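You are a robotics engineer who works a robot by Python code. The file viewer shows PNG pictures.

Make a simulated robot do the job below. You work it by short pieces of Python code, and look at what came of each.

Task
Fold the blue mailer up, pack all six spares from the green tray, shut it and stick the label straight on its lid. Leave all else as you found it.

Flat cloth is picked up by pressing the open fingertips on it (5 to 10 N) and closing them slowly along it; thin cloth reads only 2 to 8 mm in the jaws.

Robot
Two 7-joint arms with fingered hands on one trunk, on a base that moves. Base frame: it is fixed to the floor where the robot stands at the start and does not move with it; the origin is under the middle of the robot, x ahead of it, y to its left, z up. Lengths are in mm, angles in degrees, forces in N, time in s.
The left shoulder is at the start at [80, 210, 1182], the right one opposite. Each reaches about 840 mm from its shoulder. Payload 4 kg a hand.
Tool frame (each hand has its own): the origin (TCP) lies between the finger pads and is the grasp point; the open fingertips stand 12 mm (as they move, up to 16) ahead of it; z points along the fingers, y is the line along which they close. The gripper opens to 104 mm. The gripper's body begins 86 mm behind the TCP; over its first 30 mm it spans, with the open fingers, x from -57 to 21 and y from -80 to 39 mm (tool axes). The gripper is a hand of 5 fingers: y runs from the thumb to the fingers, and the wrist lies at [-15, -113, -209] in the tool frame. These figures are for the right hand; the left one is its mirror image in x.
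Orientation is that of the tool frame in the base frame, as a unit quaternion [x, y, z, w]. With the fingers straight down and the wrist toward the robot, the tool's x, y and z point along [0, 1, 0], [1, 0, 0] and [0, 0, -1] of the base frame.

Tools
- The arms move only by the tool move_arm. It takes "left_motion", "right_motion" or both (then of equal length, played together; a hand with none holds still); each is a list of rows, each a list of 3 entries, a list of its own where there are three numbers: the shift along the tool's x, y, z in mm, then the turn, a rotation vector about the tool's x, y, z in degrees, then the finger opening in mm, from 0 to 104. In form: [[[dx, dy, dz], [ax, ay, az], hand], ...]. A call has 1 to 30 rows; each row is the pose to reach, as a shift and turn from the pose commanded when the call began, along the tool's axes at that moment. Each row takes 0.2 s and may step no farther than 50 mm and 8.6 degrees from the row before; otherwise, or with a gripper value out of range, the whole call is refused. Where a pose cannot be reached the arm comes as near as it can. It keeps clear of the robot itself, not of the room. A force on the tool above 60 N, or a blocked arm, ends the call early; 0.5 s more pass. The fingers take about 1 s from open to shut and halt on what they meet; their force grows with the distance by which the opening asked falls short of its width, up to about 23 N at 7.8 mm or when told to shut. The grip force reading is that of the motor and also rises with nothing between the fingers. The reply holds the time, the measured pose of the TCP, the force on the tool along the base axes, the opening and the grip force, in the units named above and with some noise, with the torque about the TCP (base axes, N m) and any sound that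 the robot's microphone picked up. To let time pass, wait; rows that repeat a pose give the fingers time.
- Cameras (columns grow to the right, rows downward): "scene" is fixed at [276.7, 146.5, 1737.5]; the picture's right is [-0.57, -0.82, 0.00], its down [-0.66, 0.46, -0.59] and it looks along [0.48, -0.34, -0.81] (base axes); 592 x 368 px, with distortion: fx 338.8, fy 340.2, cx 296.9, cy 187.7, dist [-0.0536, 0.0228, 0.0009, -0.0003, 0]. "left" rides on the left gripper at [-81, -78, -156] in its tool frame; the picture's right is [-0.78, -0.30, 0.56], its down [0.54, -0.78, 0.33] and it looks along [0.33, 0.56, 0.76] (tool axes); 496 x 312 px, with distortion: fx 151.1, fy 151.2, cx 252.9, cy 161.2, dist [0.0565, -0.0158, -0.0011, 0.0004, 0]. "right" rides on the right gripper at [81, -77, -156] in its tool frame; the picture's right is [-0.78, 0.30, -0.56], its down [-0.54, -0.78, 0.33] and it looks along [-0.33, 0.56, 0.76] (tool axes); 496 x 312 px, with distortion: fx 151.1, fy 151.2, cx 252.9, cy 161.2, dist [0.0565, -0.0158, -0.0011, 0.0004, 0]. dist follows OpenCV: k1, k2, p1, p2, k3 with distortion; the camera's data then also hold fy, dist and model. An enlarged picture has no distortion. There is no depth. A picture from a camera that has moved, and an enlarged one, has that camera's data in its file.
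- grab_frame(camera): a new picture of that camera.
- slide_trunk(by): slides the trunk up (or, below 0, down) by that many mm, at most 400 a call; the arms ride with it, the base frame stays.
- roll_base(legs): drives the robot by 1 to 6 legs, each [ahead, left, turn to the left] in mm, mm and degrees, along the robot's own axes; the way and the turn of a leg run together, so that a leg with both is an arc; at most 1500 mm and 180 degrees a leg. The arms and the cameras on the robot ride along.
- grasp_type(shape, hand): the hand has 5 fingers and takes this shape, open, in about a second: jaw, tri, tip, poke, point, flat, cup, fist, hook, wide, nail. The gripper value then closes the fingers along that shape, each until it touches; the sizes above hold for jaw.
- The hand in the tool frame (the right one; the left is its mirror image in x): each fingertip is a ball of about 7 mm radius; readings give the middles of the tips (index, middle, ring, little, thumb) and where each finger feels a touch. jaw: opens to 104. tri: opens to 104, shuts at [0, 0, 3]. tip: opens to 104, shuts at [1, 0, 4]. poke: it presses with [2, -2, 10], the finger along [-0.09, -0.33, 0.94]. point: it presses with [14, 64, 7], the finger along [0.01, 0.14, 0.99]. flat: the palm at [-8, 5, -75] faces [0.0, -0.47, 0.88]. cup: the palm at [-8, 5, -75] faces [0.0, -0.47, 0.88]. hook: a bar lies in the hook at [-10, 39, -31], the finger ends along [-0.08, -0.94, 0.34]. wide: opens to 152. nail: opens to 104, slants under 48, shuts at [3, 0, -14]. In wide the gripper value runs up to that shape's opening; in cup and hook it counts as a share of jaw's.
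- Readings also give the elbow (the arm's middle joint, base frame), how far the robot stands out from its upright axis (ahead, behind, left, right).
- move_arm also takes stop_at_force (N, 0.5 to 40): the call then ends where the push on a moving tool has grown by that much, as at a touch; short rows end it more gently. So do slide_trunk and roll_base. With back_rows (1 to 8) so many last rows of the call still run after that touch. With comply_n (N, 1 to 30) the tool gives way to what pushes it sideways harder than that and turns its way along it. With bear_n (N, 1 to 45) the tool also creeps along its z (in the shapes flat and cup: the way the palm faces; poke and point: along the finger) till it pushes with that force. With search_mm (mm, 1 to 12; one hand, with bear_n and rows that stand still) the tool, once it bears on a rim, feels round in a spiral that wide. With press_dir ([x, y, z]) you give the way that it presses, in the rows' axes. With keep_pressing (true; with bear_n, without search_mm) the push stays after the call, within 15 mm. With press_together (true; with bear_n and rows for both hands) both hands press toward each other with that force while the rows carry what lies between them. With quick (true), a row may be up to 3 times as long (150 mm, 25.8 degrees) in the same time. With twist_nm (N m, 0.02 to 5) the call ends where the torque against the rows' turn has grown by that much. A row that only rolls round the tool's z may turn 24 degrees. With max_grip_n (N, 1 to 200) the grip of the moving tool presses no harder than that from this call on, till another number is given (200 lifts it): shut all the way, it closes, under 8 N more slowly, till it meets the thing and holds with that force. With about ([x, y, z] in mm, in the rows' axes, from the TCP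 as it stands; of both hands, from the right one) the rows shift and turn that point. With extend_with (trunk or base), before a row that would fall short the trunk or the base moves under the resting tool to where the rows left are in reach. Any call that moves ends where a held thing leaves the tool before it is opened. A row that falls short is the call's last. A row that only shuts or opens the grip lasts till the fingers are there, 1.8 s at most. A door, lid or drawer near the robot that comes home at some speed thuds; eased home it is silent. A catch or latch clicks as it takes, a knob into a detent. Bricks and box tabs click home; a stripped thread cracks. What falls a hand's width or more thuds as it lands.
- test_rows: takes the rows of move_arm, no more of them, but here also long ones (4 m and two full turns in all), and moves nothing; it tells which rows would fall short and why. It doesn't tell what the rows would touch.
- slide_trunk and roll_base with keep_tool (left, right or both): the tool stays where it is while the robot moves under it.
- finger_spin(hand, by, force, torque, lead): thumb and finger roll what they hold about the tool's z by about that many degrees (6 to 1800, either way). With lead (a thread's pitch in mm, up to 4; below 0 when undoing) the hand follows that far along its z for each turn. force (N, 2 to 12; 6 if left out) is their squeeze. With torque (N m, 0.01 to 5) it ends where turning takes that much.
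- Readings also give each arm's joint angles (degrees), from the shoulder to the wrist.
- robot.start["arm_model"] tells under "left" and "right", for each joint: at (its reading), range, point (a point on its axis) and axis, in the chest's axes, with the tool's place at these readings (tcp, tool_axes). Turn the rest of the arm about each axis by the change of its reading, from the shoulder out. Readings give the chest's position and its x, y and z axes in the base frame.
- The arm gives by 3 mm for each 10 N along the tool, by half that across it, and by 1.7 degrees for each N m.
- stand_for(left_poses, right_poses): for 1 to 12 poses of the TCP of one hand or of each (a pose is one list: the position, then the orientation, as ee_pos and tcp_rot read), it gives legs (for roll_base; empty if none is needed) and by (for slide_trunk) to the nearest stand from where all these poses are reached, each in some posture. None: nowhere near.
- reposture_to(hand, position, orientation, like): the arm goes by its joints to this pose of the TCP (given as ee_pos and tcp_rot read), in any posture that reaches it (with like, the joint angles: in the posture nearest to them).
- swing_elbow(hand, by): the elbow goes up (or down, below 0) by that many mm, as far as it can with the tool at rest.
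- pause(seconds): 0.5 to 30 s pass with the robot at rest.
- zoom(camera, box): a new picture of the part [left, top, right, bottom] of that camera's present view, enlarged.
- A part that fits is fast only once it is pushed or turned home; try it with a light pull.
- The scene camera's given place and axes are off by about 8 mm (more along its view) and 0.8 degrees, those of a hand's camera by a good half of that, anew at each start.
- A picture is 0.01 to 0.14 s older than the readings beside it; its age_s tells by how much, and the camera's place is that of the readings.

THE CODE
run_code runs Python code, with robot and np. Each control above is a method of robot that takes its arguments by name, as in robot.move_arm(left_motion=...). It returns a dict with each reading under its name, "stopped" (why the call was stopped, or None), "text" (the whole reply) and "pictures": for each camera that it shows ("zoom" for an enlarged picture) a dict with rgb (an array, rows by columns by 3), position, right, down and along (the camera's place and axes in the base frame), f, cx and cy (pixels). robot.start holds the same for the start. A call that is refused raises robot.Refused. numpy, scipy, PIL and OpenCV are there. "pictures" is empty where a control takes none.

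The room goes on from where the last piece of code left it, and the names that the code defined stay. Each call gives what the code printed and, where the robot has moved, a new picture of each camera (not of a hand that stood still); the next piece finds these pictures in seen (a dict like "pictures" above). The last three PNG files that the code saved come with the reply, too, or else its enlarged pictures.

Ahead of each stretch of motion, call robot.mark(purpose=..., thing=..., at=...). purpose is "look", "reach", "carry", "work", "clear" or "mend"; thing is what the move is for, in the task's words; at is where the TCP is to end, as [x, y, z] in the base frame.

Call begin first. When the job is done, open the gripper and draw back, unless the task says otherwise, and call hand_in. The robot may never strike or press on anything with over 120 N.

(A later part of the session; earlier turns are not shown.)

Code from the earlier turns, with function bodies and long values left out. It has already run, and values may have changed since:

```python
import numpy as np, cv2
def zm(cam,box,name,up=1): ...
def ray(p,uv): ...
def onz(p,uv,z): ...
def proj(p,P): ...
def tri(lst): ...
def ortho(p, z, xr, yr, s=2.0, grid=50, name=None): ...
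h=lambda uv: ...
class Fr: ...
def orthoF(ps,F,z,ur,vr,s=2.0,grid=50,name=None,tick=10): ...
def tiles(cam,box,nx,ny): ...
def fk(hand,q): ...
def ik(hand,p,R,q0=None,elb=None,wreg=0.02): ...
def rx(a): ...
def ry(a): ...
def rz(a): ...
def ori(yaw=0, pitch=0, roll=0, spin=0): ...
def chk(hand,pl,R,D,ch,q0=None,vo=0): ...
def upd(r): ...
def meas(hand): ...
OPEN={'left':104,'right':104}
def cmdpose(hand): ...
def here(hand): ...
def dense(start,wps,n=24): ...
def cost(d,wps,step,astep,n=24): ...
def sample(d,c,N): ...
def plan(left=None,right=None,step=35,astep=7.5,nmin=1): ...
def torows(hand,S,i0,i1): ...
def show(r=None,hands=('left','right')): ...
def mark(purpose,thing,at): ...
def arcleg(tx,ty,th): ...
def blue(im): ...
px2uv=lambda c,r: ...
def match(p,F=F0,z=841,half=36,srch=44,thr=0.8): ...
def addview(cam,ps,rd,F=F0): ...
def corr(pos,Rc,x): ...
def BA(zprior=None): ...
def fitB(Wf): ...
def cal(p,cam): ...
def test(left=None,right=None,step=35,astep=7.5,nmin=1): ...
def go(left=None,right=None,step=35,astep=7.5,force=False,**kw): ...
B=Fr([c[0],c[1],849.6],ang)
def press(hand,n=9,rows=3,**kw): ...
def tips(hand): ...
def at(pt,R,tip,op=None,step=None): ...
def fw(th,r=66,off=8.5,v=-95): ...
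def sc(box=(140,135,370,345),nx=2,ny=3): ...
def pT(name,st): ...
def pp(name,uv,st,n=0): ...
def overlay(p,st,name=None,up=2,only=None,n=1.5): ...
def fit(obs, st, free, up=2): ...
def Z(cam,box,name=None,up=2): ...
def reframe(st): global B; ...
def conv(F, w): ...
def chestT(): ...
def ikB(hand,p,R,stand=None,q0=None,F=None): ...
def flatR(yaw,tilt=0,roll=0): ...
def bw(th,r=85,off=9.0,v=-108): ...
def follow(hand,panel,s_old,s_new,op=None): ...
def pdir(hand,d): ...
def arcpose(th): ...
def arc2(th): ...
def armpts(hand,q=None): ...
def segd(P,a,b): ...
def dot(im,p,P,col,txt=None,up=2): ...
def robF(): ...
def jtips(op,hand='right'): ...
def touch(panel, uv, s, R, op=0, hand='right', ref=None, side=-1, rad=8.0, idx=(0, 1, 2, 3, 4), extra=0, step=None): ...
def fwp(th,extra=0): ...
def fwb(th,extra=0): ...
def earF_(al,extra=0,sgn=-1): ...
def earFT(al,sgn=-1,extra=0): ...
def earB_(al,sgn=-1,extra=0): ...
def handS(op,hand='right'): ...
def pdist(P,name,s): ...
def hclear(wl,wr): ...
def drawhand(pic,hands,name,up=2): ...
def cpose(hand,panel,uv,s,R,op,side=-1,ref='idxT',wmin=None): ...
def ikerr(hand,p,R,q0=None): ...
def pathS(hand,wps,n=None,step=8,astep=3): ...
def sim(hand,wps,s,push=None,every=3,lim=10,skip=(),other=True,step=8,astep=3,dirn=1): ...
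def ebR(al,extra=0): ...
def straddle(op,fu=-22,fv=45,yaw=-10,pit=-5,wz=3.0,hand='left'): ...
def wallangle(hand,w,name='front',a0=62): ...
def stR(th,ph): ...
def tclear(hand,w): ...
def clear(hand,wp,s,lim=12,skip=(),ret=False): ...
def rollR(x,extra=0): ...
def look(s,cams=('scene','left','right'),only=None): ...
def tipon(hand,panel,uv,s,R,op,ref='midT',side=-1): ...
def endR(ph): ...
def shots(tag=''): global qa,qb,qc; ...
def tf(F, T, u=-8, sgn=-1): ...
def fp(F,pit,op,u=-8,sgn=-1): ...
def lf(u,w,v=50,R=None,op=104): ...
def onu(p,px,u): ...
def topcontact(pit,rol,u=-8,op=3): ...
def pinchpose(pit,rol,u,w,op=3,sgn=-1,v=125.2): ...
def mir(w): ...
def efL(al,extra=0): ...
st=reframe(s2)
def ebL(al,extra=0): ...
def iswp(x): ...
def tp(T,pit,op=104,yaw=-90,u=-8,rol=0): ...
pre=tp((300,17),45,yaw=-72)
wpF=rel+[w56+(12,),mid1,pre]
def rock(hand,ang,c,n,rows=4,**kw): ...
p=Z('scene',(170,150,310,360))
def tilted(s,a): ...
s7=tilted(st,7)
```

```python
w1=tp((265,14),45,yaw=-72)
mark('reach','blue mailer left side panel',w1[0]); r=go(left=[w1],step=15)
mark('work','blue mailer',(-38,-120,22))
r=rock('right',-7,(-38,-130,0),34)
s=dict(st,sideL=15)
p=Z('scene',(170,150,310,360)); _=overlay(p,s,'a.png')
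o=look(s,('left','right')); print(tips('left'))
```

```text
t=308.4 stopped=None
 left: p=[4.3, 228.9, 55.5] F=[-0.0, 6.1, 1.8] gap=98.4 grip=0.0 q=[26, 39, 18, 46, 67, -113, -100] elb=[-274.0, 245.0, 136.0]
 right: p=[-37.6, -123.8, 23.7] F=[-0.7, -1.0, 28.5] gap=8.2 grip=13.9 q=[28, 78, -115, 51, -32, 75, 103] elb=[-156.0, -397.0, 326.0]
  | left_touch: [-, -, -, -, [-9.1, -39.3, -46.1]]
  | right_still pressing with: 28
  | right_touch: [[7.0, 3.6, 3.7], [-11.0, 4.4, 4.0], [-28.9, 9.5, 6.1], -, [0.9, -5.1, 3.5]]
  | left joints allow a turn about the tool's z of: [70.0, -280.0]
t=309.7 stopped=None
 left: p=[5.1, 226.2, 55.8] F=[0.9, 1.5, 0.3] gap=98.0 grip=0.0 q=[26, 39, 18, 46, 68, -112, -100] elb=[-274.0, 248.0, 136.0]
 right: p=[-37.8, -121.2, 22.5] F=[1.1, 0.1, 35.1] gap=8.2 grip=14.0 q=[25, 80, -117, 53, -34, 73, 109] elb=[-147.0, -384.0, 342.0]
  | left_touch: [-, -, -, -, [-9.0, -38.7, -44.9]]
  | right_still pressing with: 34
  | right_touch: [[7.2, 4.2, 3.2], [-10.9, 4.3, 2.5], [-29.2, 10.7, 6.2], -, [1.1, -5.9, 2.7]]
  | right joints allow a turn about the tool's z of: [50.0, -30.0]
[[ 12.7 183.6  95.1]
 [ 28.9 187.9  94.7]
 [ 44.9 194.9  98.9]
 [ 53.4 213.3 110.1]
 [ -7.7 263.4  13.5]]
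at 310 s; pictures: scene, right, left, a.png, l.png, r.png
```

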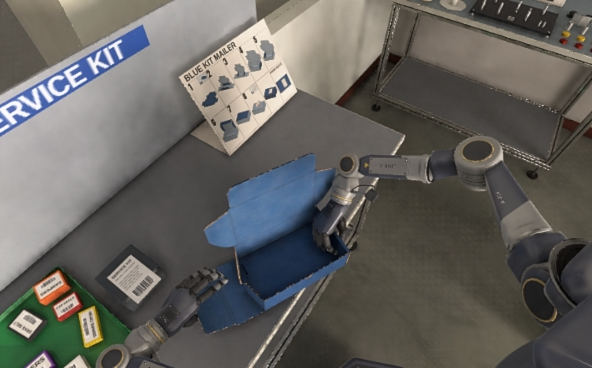

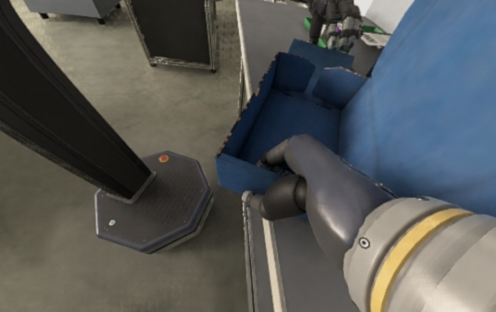

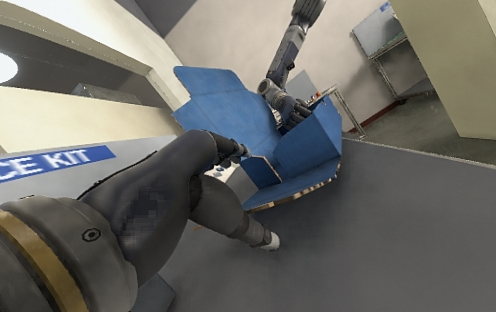

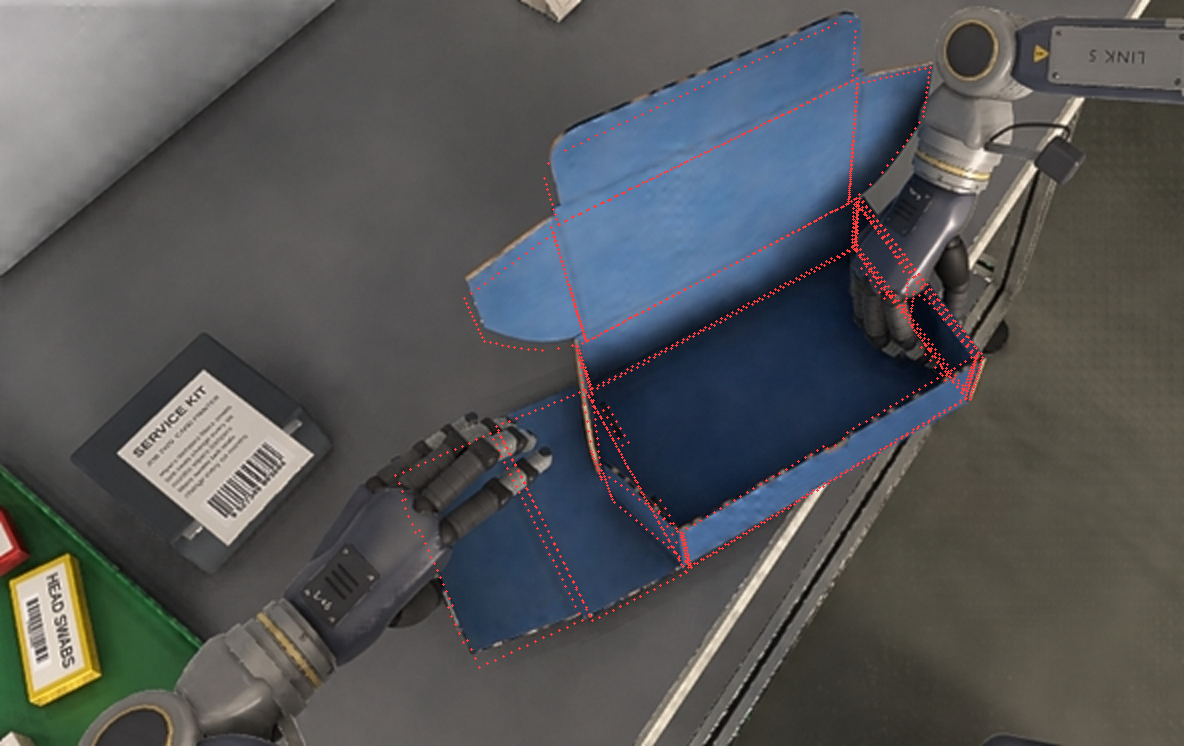

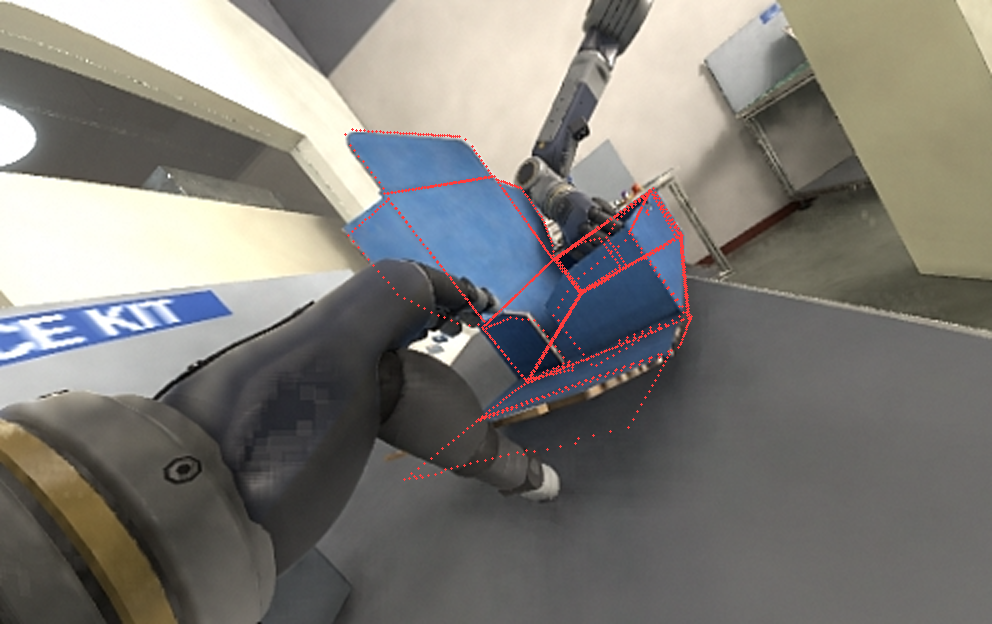

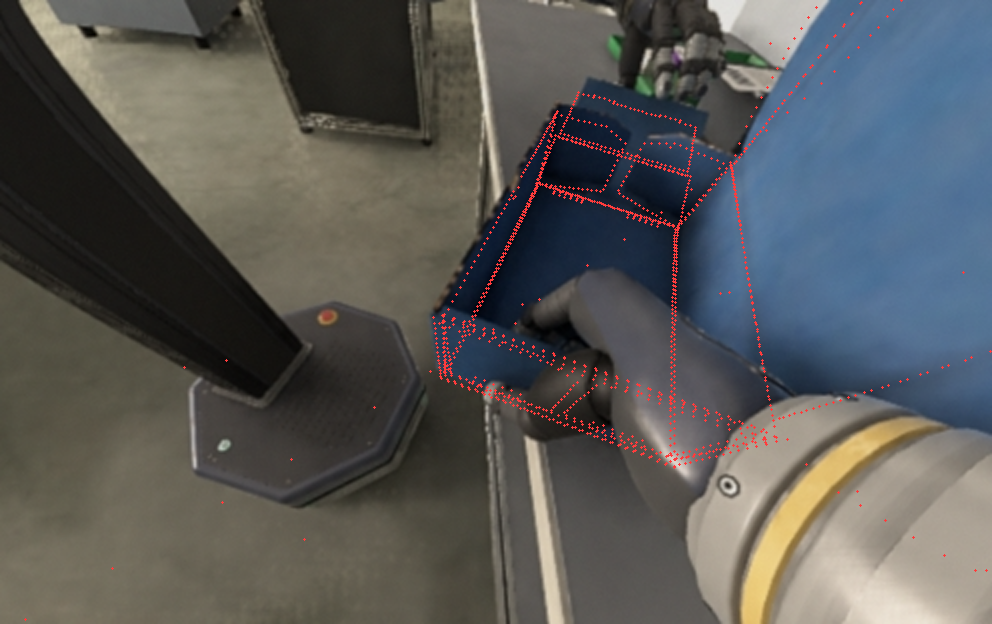

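```python
def sideLp(a,extra=0,inb=0):
    A=[20,35,50,65,80,92]; f=lambda v:np.interp(a,A,v)
    s=dict(st,sideL=a,spL=inb/2,inL=inb/2)
    R=ori(f([-72,-76,-82,-86,-90,-90]),f([45,44,39,31,21,13])+inb*0.0); 
    p,R,op=cpose('left','inL',(-8,f([256,256,256,256,256,256])),s,R,104,ref='thbT')
    return (p-pT('inL',s)[0][:,2]*extra,R,op)
wpG=[sideLp(a) for a in (30,42,55,68,80,91)]
for w in wpG:
    T=jtips(104,'left')@w[1].T+w[0]; print(w[0].round(0),T[4].round(0),T[1].round(0),np.round(ikerr('left',w[0],w[1])[:3],1))
s=sim('left',wpG,dict(st,sideL=19),push=('sideL','inL'),every=3,lim=10)
print(test(left=wpG,step=14,astep=4))
```

```text
[  3. 211.  87.] [ -8. 251.  44.] [ 25. 171. 125.] [ 0.   0.  20.7]
[  0. 193. 114.] [ -8. 236.  73.] [ 20. 149. 151.] [ 0.   0.  21.1]
[ -3. 166. 135.] [ -8. 213.  98.] [ 14. 118. 167.] [ 0.   0.  22.3]
[ -5. 135. 146.] [ -8. 187. 116.] [  9.  82. 172.] [ 0.   0.  24.2]
[ -8. 105. 149.] [ -8. 160. 125.] [  3.  48. 166.] [ 0.  0. 26.]
[ -8.  78. 145.] [ -8. 136. 129.] [  3.  19. 155.] [ 0.  0. 26.]
0 [5, 223, 63] 104 20 {'inL': (0.6, 'thb2', [-17.0, 283.0])} 
3 [3, 213, 84] 104 29 {'inL': (0.3, 'thb2', [-17.0, 283.0])} 
6 [1, 201, 103] 104 37 {'inL': (0.2, 'thb2', [-14.0, 283.0])} 
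9 [0, 186, 120] 104 46 {'inL': (-0.2, 'thb2', [-13.0, 283.0])} 
12 [-2, 167, 134] 104 55 {'inL': (0.8, 'thb2', [-11.0, 282.0])} 
15 [-4, 146, 142] 104 64 {'inL': (1.0, 'thb2', [-10.0, 282.0])} 
18 [-6, 124, 147] 104 73 {'inL': (1.3, 'thb2', [-10.0, 282.0])} 
21 [-8, 101, 148] 104 82 {'inL': (1.0, 'thbT', [-8.0, 256.0])} 
24 [-8, 78, 145] 104 91 {'inL': (0.3, 'thbT', [-8.0, 256.0])} 
(True, '14 rows: every row is in reach')
at 310 s; pictures: scene
```

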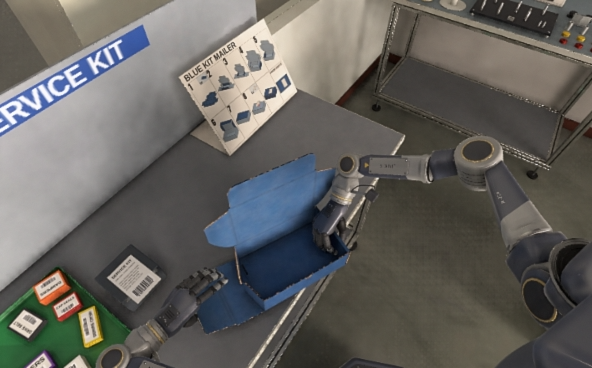

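```python
mark('work','blue mailer left side wall',wpG[-1][0]); r=go(left=wpG,step=14,astep=4)
s=dict(st,sideL=90,efL=90,ebL=90)
p=Z('scene',(170,150,310,360)); _=overlay(p,s,'a.png')
o=look(s,('left','right')); print(tips('left'))
```

```text
t=313.0 stopped=None
 left: p=[-7.9, 76.4, 146.8] F=[0.4, 0.7, 0.0] gap=97.9 grip=0.0 q=[22, 46, -25, 77, 73, -105, -65] elb=[-248.0, 257.0, 162.0]
 right: p=[-38.2, -122.7, 23.2] F=[0.9, 0.9, 32.2] gap=8.2 grip=14.3 q=[24, 80, -117, 52, -34, 74, 109] elb=[-144.0, -379.0, 336.0]
  | right_still pressing with: 34
  | right_touch: [[5.8, 4.2, 3.6], [-10.6, 3.6, 2.7], [-30.2, 8.5, 4.2], -, [0.9, -5.3, 1.3]]
  | left joints allow a turn about the tool's z of: [120.0, -120.0]
[[-13.6  19.2 157.3]
 [  3.2  18.7 156.4]
 [ 20.5  18.  160.9]
 [ 34.4  24.7 178.2]
 [ -8.2 132.4 131.4]]
at 313 s; pictures: scene, left, a.png, l.png, r.png
```

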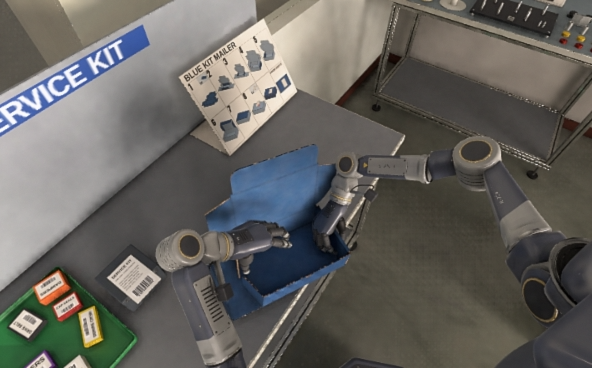

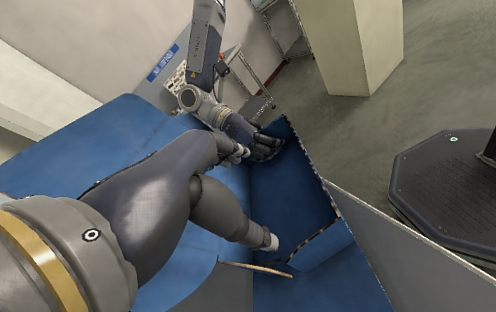

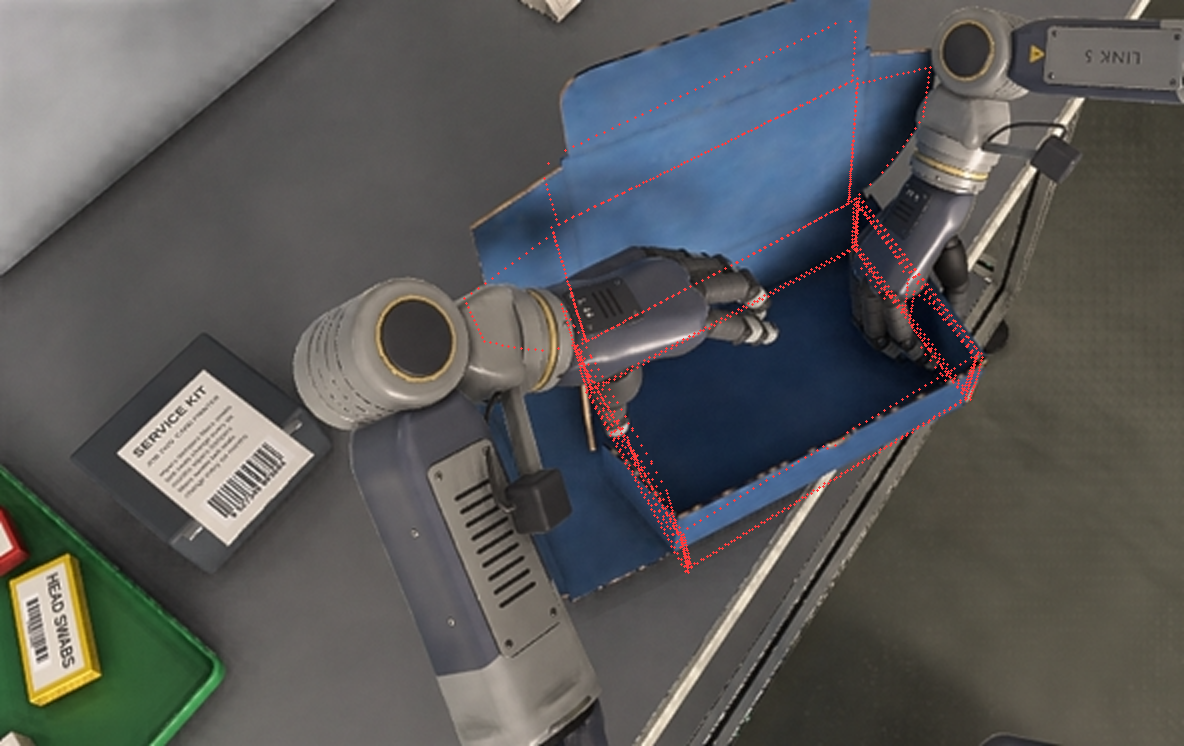

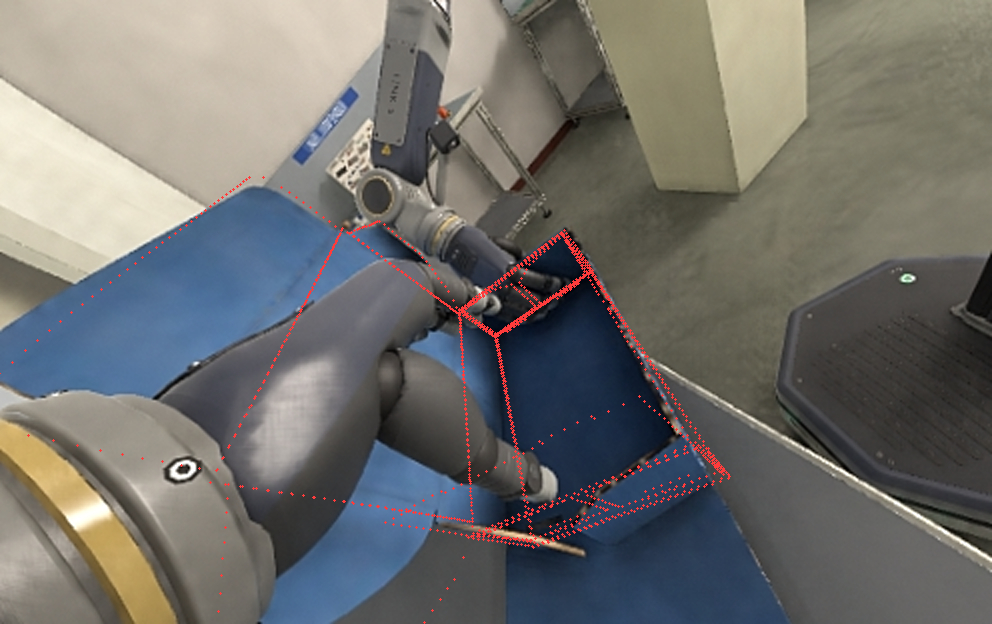

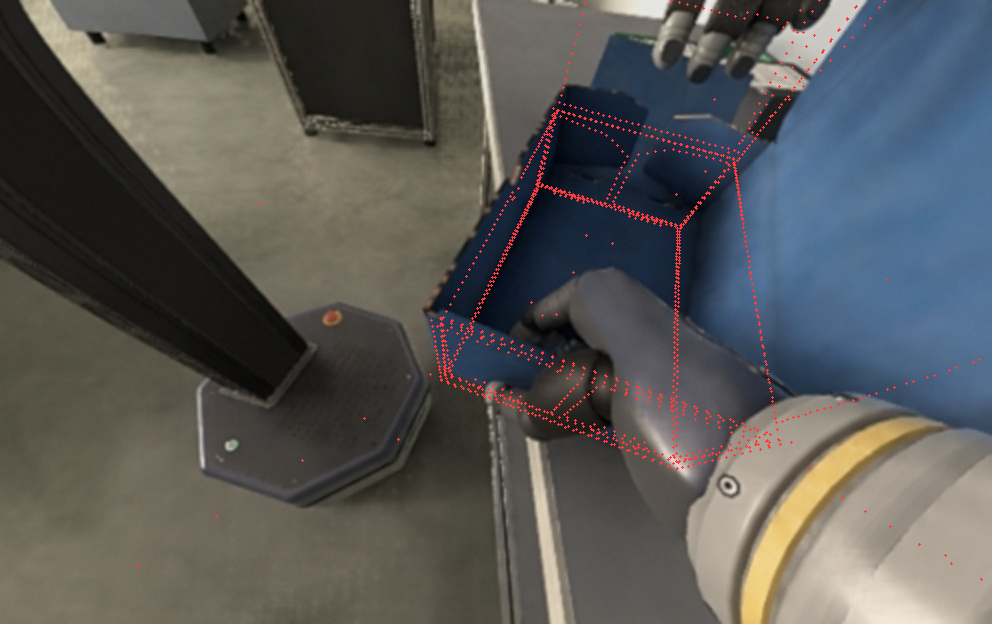

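```python
ps=Z('scene',(190,135,310,330),'a.png')
pl=Z('left',(200,150,440,312),'l.png')
pr=Z('right',(200,0,420,150),'r.png')
print(ps['rgb'].shape,pl['rgb'].shape,pr['rgb'].shape)
```

```text
(373, 592, 3) (312, 496, 3) (312, 496, 3)
at 313 s; pictures: a.png, l.png, r.png
```

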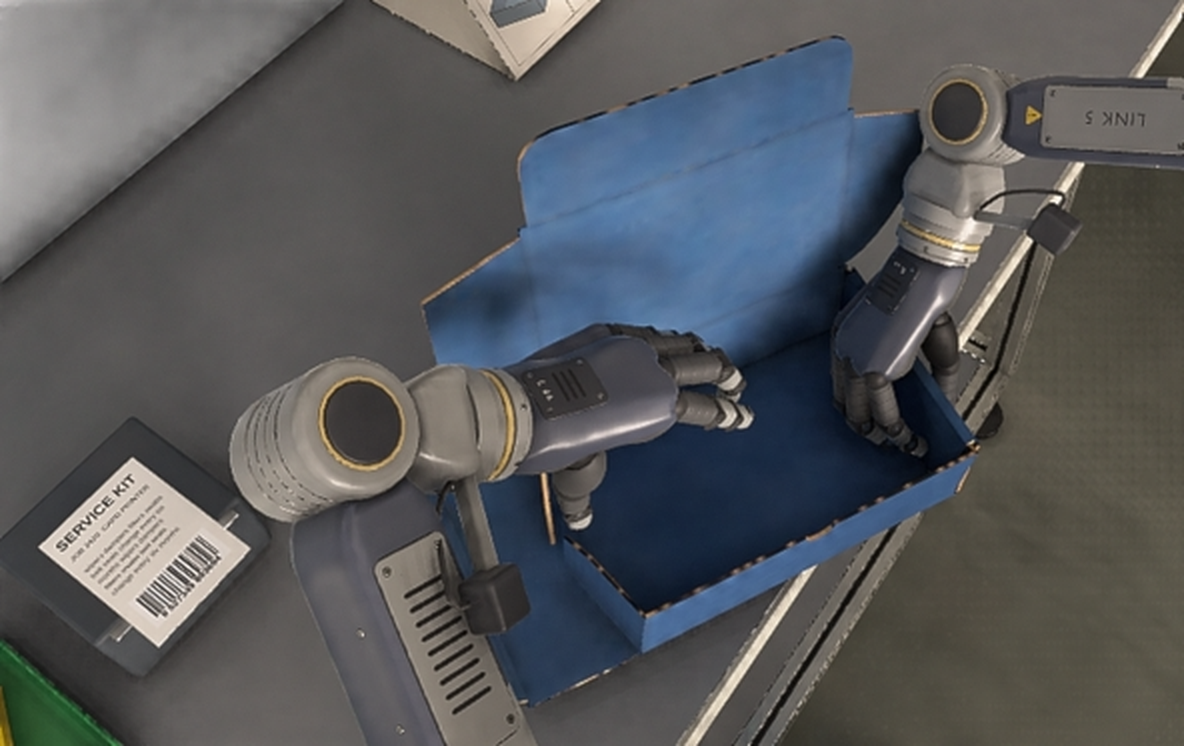

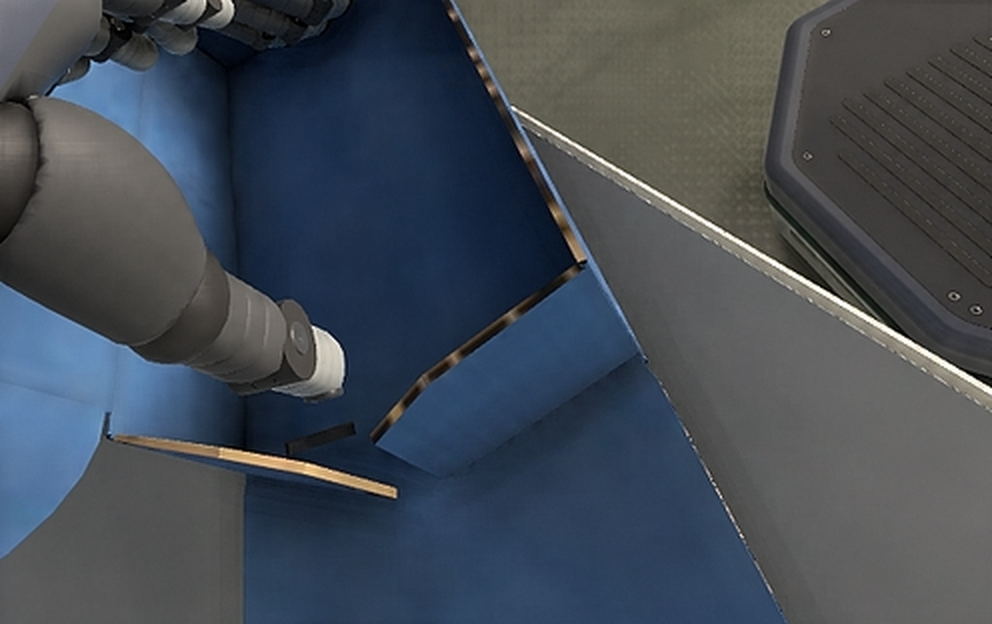

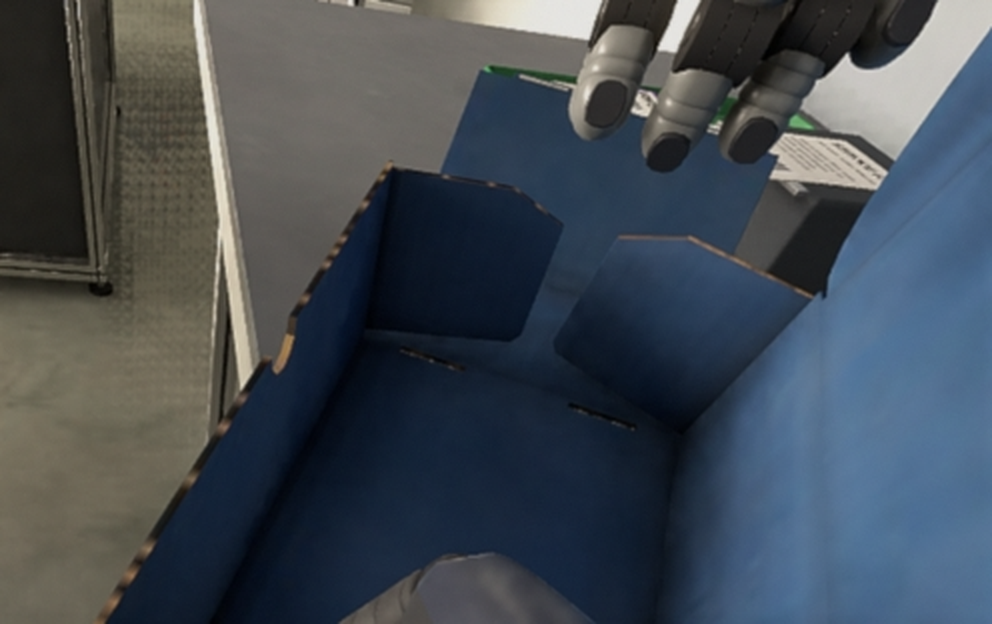

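```python
obs=[(ps,(643,615),'front',(-156.4,125)),(ps,(643,652),'base',(-81.3,125)),(ps,(974,447),'front',(-156.4,-125)),(ps,(961,489),'base',(-81.3,-128)),
(ps,(521,229),'lid',(316,117)),(ps,(853,110),'lid',(316,-117)),(ps,(422,303),'flL',(286,183)),(ps,(564,539),'efL',(-138.7,202.5)),(ps,(552,543),'ebL',(138.7,202.5)),
(pr,(391,168),'front',(-156.4,125)),(pr,(825,293),'back',(156.4,125)),(pr,(683,430),'base',(81.3,125)),(pr,(562,222),'efL',(-138.7,202.5)),(pr,(620,238),'ebL',(138.7,202.5)),(pr,(481,70),'inL',(-76,282.7)),(pr,(776,155),'inL',(76,282.7)),
(pl,(584,262),'front',(-156.4,125)),(pl,(645,360),'base',(-81.3,125)),(pl,(373,440),'efL',(-138.7,202.5)),(pl,(397,493),'ebL',(138.7,202.5)),(pl,(108,436),'back',(156.4,125))]
s=fit(obs,dict(st,sideL=30,roll=3),['u','v','w','yaw','roll','front','back','lid','efL','ebL','sideL'])
overlay(ps,s,'a.png');overlay(pl,s,'l.png');_=overlay(pr,s,'r.png')
print(pp('inL',(0,282.7),s,-1.5))
```

```text
{'u': 3.9, 'v': 1.8, 'w': 11.6, 'yaw': -2.9, 'roll': 5.0, 'front': 86.2, 'back': 87.9, 'lid': -5.9, 'efL': 72.5, 'ebL': 65.9, 'sideL': 24.1} res [ 0.7  1.6  3.   4.6  1.2  0.5  0.9  1.4 21.1  1.8  5.1  4.5  0.5  2.5
  0.7  2.   2.6  4.5  0.9 24.7  3.1]
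[ 17.23003553 264.93877967  97.98177027]
at 313 s; pictures: a.png, l.png, r.png
```

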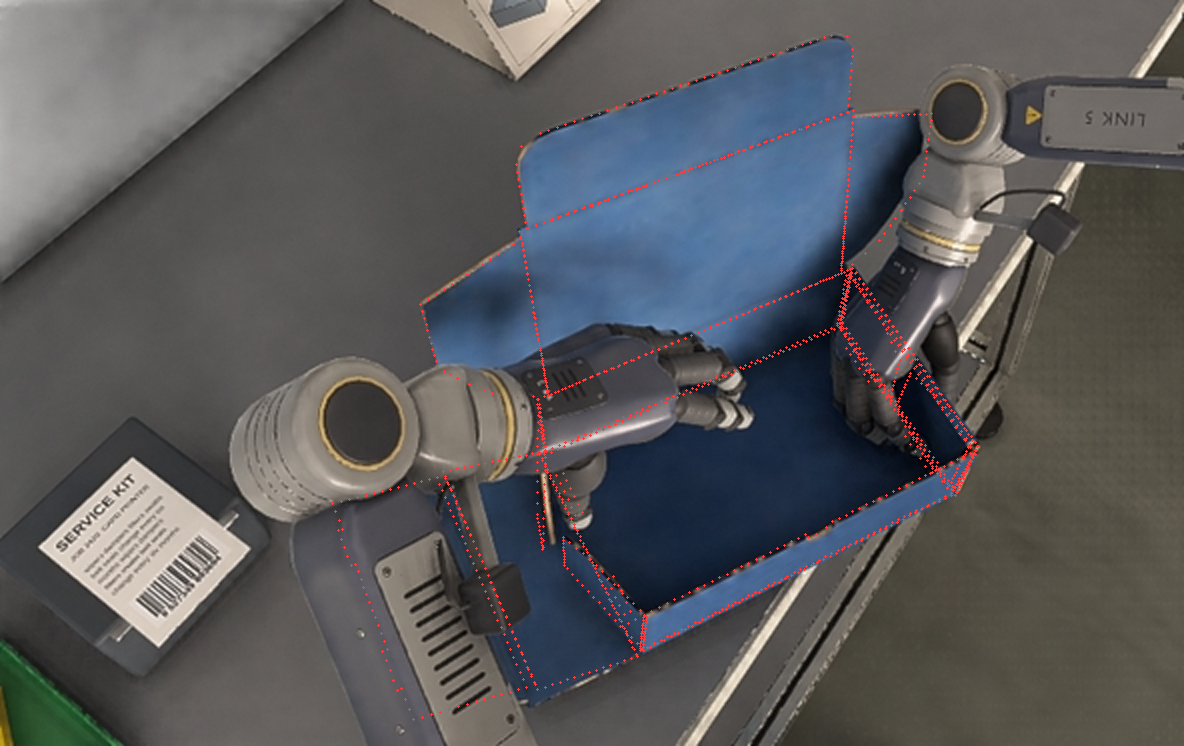

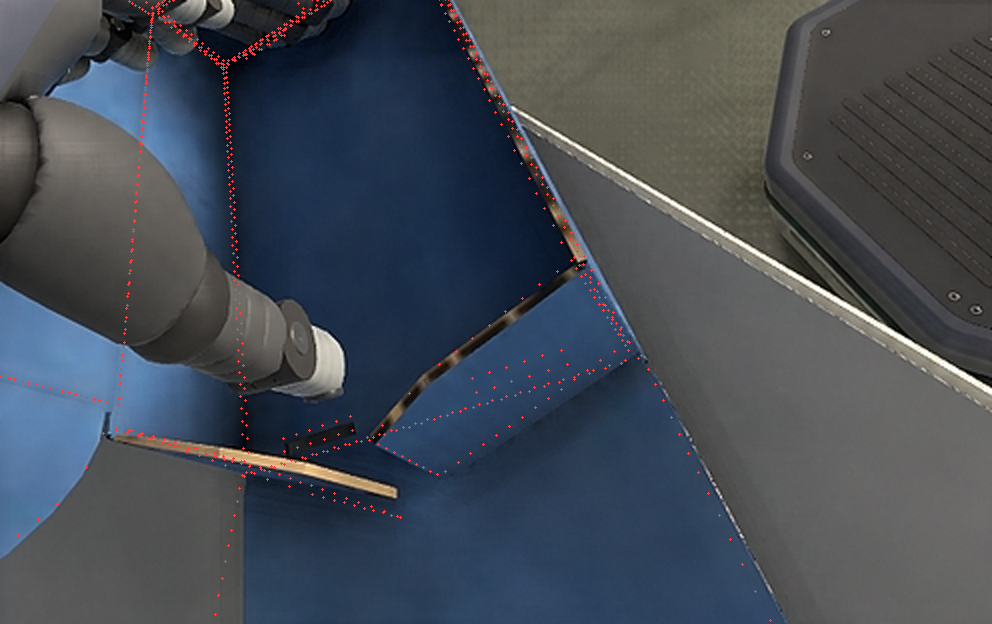

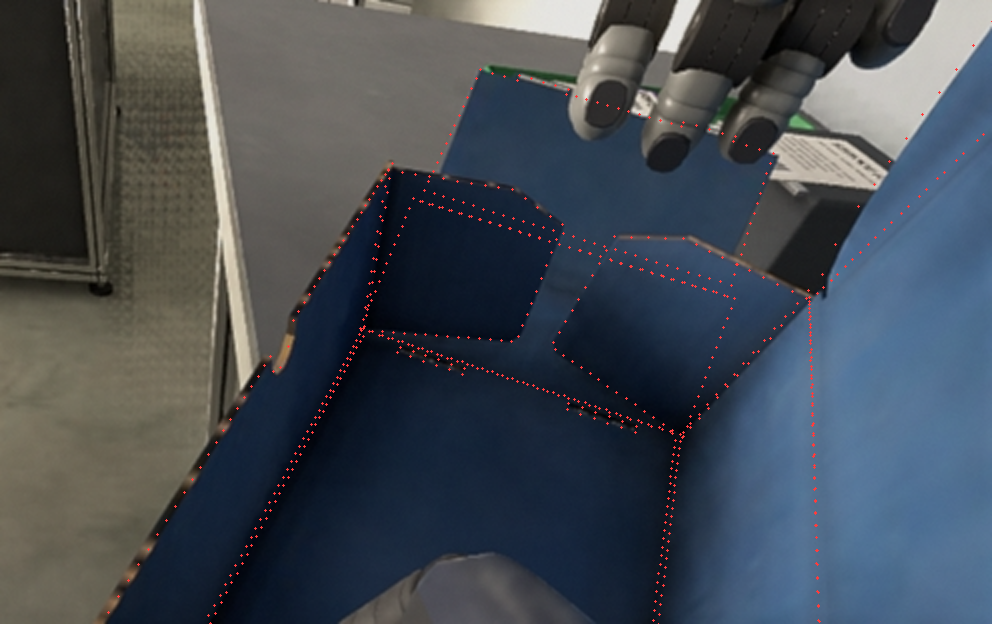

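```python
obs=[o_ for o_ in obs if not (o_[2]=='ebL' and o_[0] is not pr)]
obs+=[(ps,(552,543),'ebL',(87.5,202.5)),(pl,(397,493),'ebL',(87.5,202.5)),(pl,(441,476),'efL',(-87.5,202.5)),(pr,(521,337),'efL',(-86,201.5)),(pr,(556,345),'ebL',(86,201.5)),(ps,(528,703),'sideL',(-82.7,203.5))]
s=fit(obs,dict(s,spL=5,inL=5),['u','v','w','yaw','roll','front','back','lid','efL','ebL','sideL','spL'])
overlay(ps,s,'a.png');_=overlay(pr,s,'r.png')
print(pp('inL',(0,282.7),s,-1.5))
for yaw in (0,-10,-20,-30):
  for pit in (0,10):
    print(yaw,pit,[ (np.round(e[:3],0).tolist(),e[3].round(0).astype(int).tolist()) for e in (ikerr('left',np.array(P),ori(yaw,pit)) for P in ([5,180,60],[5,80,16]))])
```

```text
{'u': 4.4, 'v': 2.1, 'w': 11.1, 'yaw': -2.8, 'roll': 5.2, 'front': 85.9, 'back': 84.6, 'lid': -0.8, 'efL': 72.4, 'ebL': 71.5, 'sideL': 9.9, 'spL': 26.6} res [0.8 1.9 3.  5.2 1.  0.4 0.9 1.5 1.7 1.  4.5 0.2 1.2 1.3 0.1 2.5 4.4 1.1
 1.1 0.9 1.3 1.5 2.4 1.7 1.1]
[ 16.91311201 257.94917033 100.01974516]
0 0 [([0.0, 0.0, 30.0], [24, 21, -26, 103, 8, -85, 4]), ([0.0, 0.0, 37.0], [8, 18, -29, 97, -4, -78, 20])]
0 10 [([0.0, 0.0, 39.0], [21, 11, -21, 108, 5, -72, -1]), ([0.0, 0.0, 46.0], [9, 9, -29, 101, -11, -65, 20])]
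-10 0 [([0.0, 0.0, 31.0], [30, 23, -31, 101, 17, -84, -6]), ([0.0, 0.0, 39.0], [12, 18, -29, 97, 4, -76, 7])]
-10 10 [([0.0, 0.0, 41.0], [25, 13, -20, 106, 16, -73, -14]), ([0.0, 0.0, 45.0], [12, 9, -27, 102, 1, -63, 4])]
-20 0 [([0.0, 0.0, 32.0], [38, 26, -38, 99, 27, -83, -14]), ([0.0, 0.0, 40.0], [15, 19, -30, 96, 13, -75, -5])]
-20 10 [([0.0, 0.0, 40.0], [30, 15, -22, 104, 27, -75, -26]), ([0.0, 0.0, 47.0], [16, 10, -26, 100, 13, -63, -12])]
-30 0 [([0.0, 0.0, 33.0], [44, 31, -45, 96, 38, -82, -22]), ([0.0, 0.0, 39.0], [19, 21, -32, 94, 22, -76, -16])]
-30 10 [([0.0, 0.0, 37.0], [37, 19, -27, 100, 38, -78, -35]), ([0.0, 0.0, 49.0], [19, 12, -25, 98, 25, -66, -25])]
at 313 s; pictures: a.png, r.png
```

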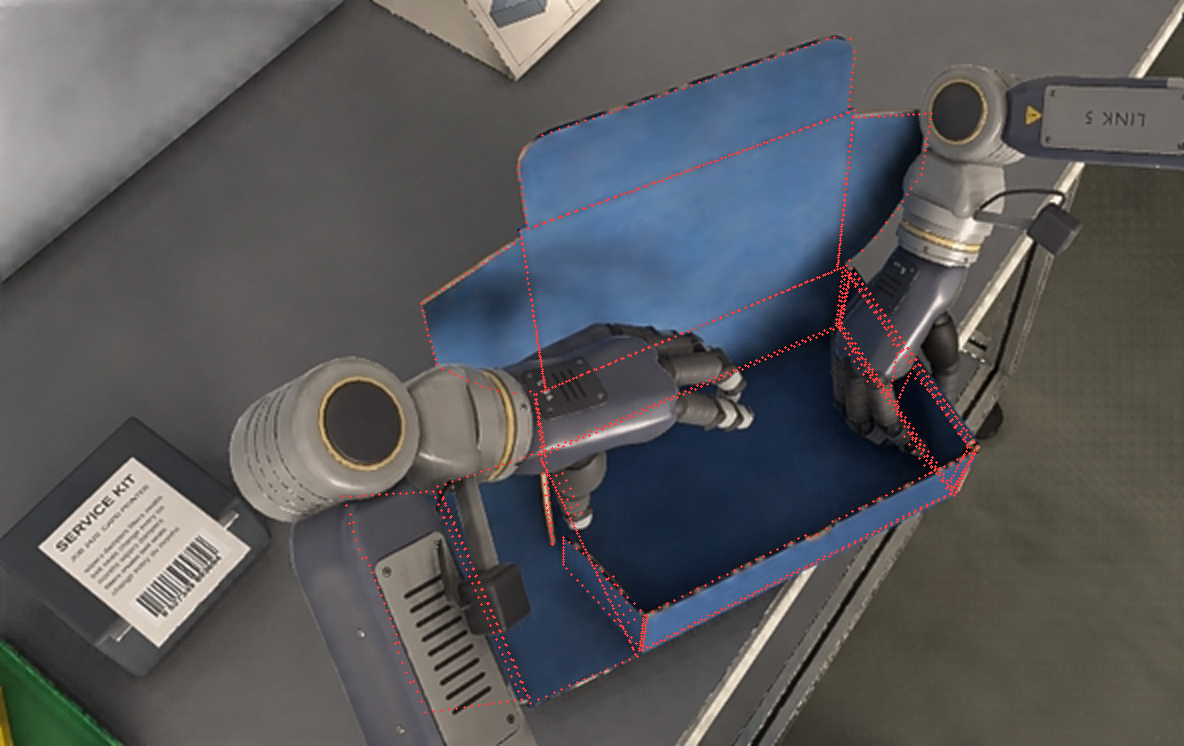

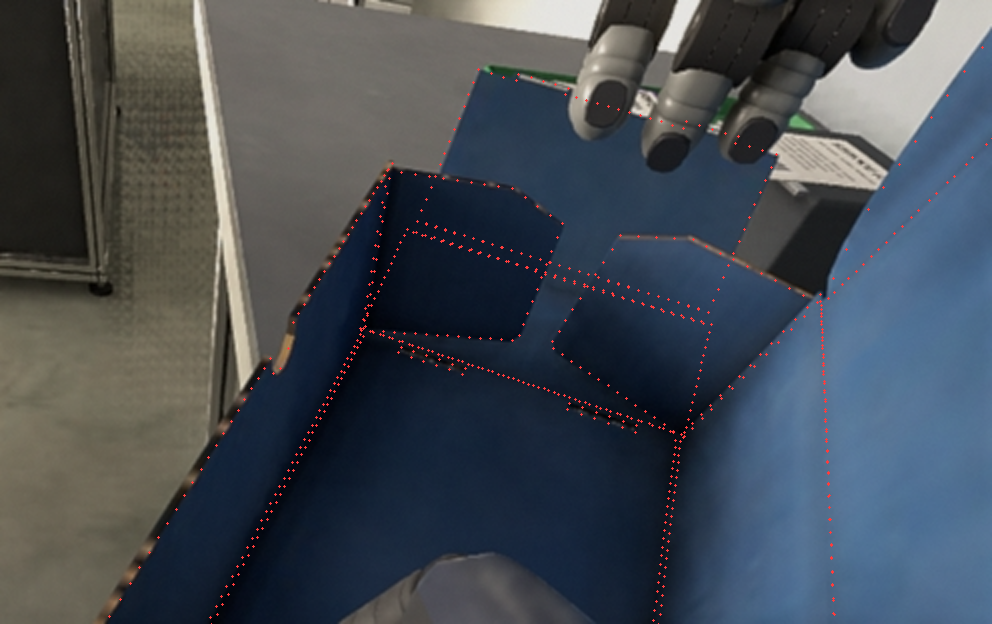

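```python
mark('mend','blue mailer',(-38,-120,22))
r=rock('right',-5,(-38,-128,0),34,rows=3)
s1=dict(s,roll=0,w=0)
ps=Z('scene',(190,135,310,330)); pl=Z('left',(200,150,440,312)); pr=Z('right',(200,0,420,150))
overlay(ps,s1,'a.png');overlay(pl,s1,'l.png');_=overlay(pr,s1,'r.png')
```

```text
t=314.0 stopped=None
 left: p=[-8.5, 77.9, 145.9] F=[0.6, -0.2, 0.6] gap=99.1 grip=0.0 q=[22, 46, -25, 77, 73, -105, -65] elb=[-245.0, 262.0, 162.0]
 right: p=[-37.9, -118.5, 21.4] F=[1.5, 2.2, 33.8] gap=8.2 grip=13.6 q=[22, 82, -119, 52, -35, 73, 114] elb=[-139.0, -369.0, 349.0]
  | right_still pressing with: 34
  | right_touch: [[5.7, 4.2, 3.7], [-11.2, 3.7, 2.4], [-29.7, 9.3, 5.4], -, [0.8, -5.4, 1.8]]
  | right joints allow a turn about the tool's z of: [50.0, -30.0]
at 314 s; pictures: scene, right, a.png, l.png, r.png
```

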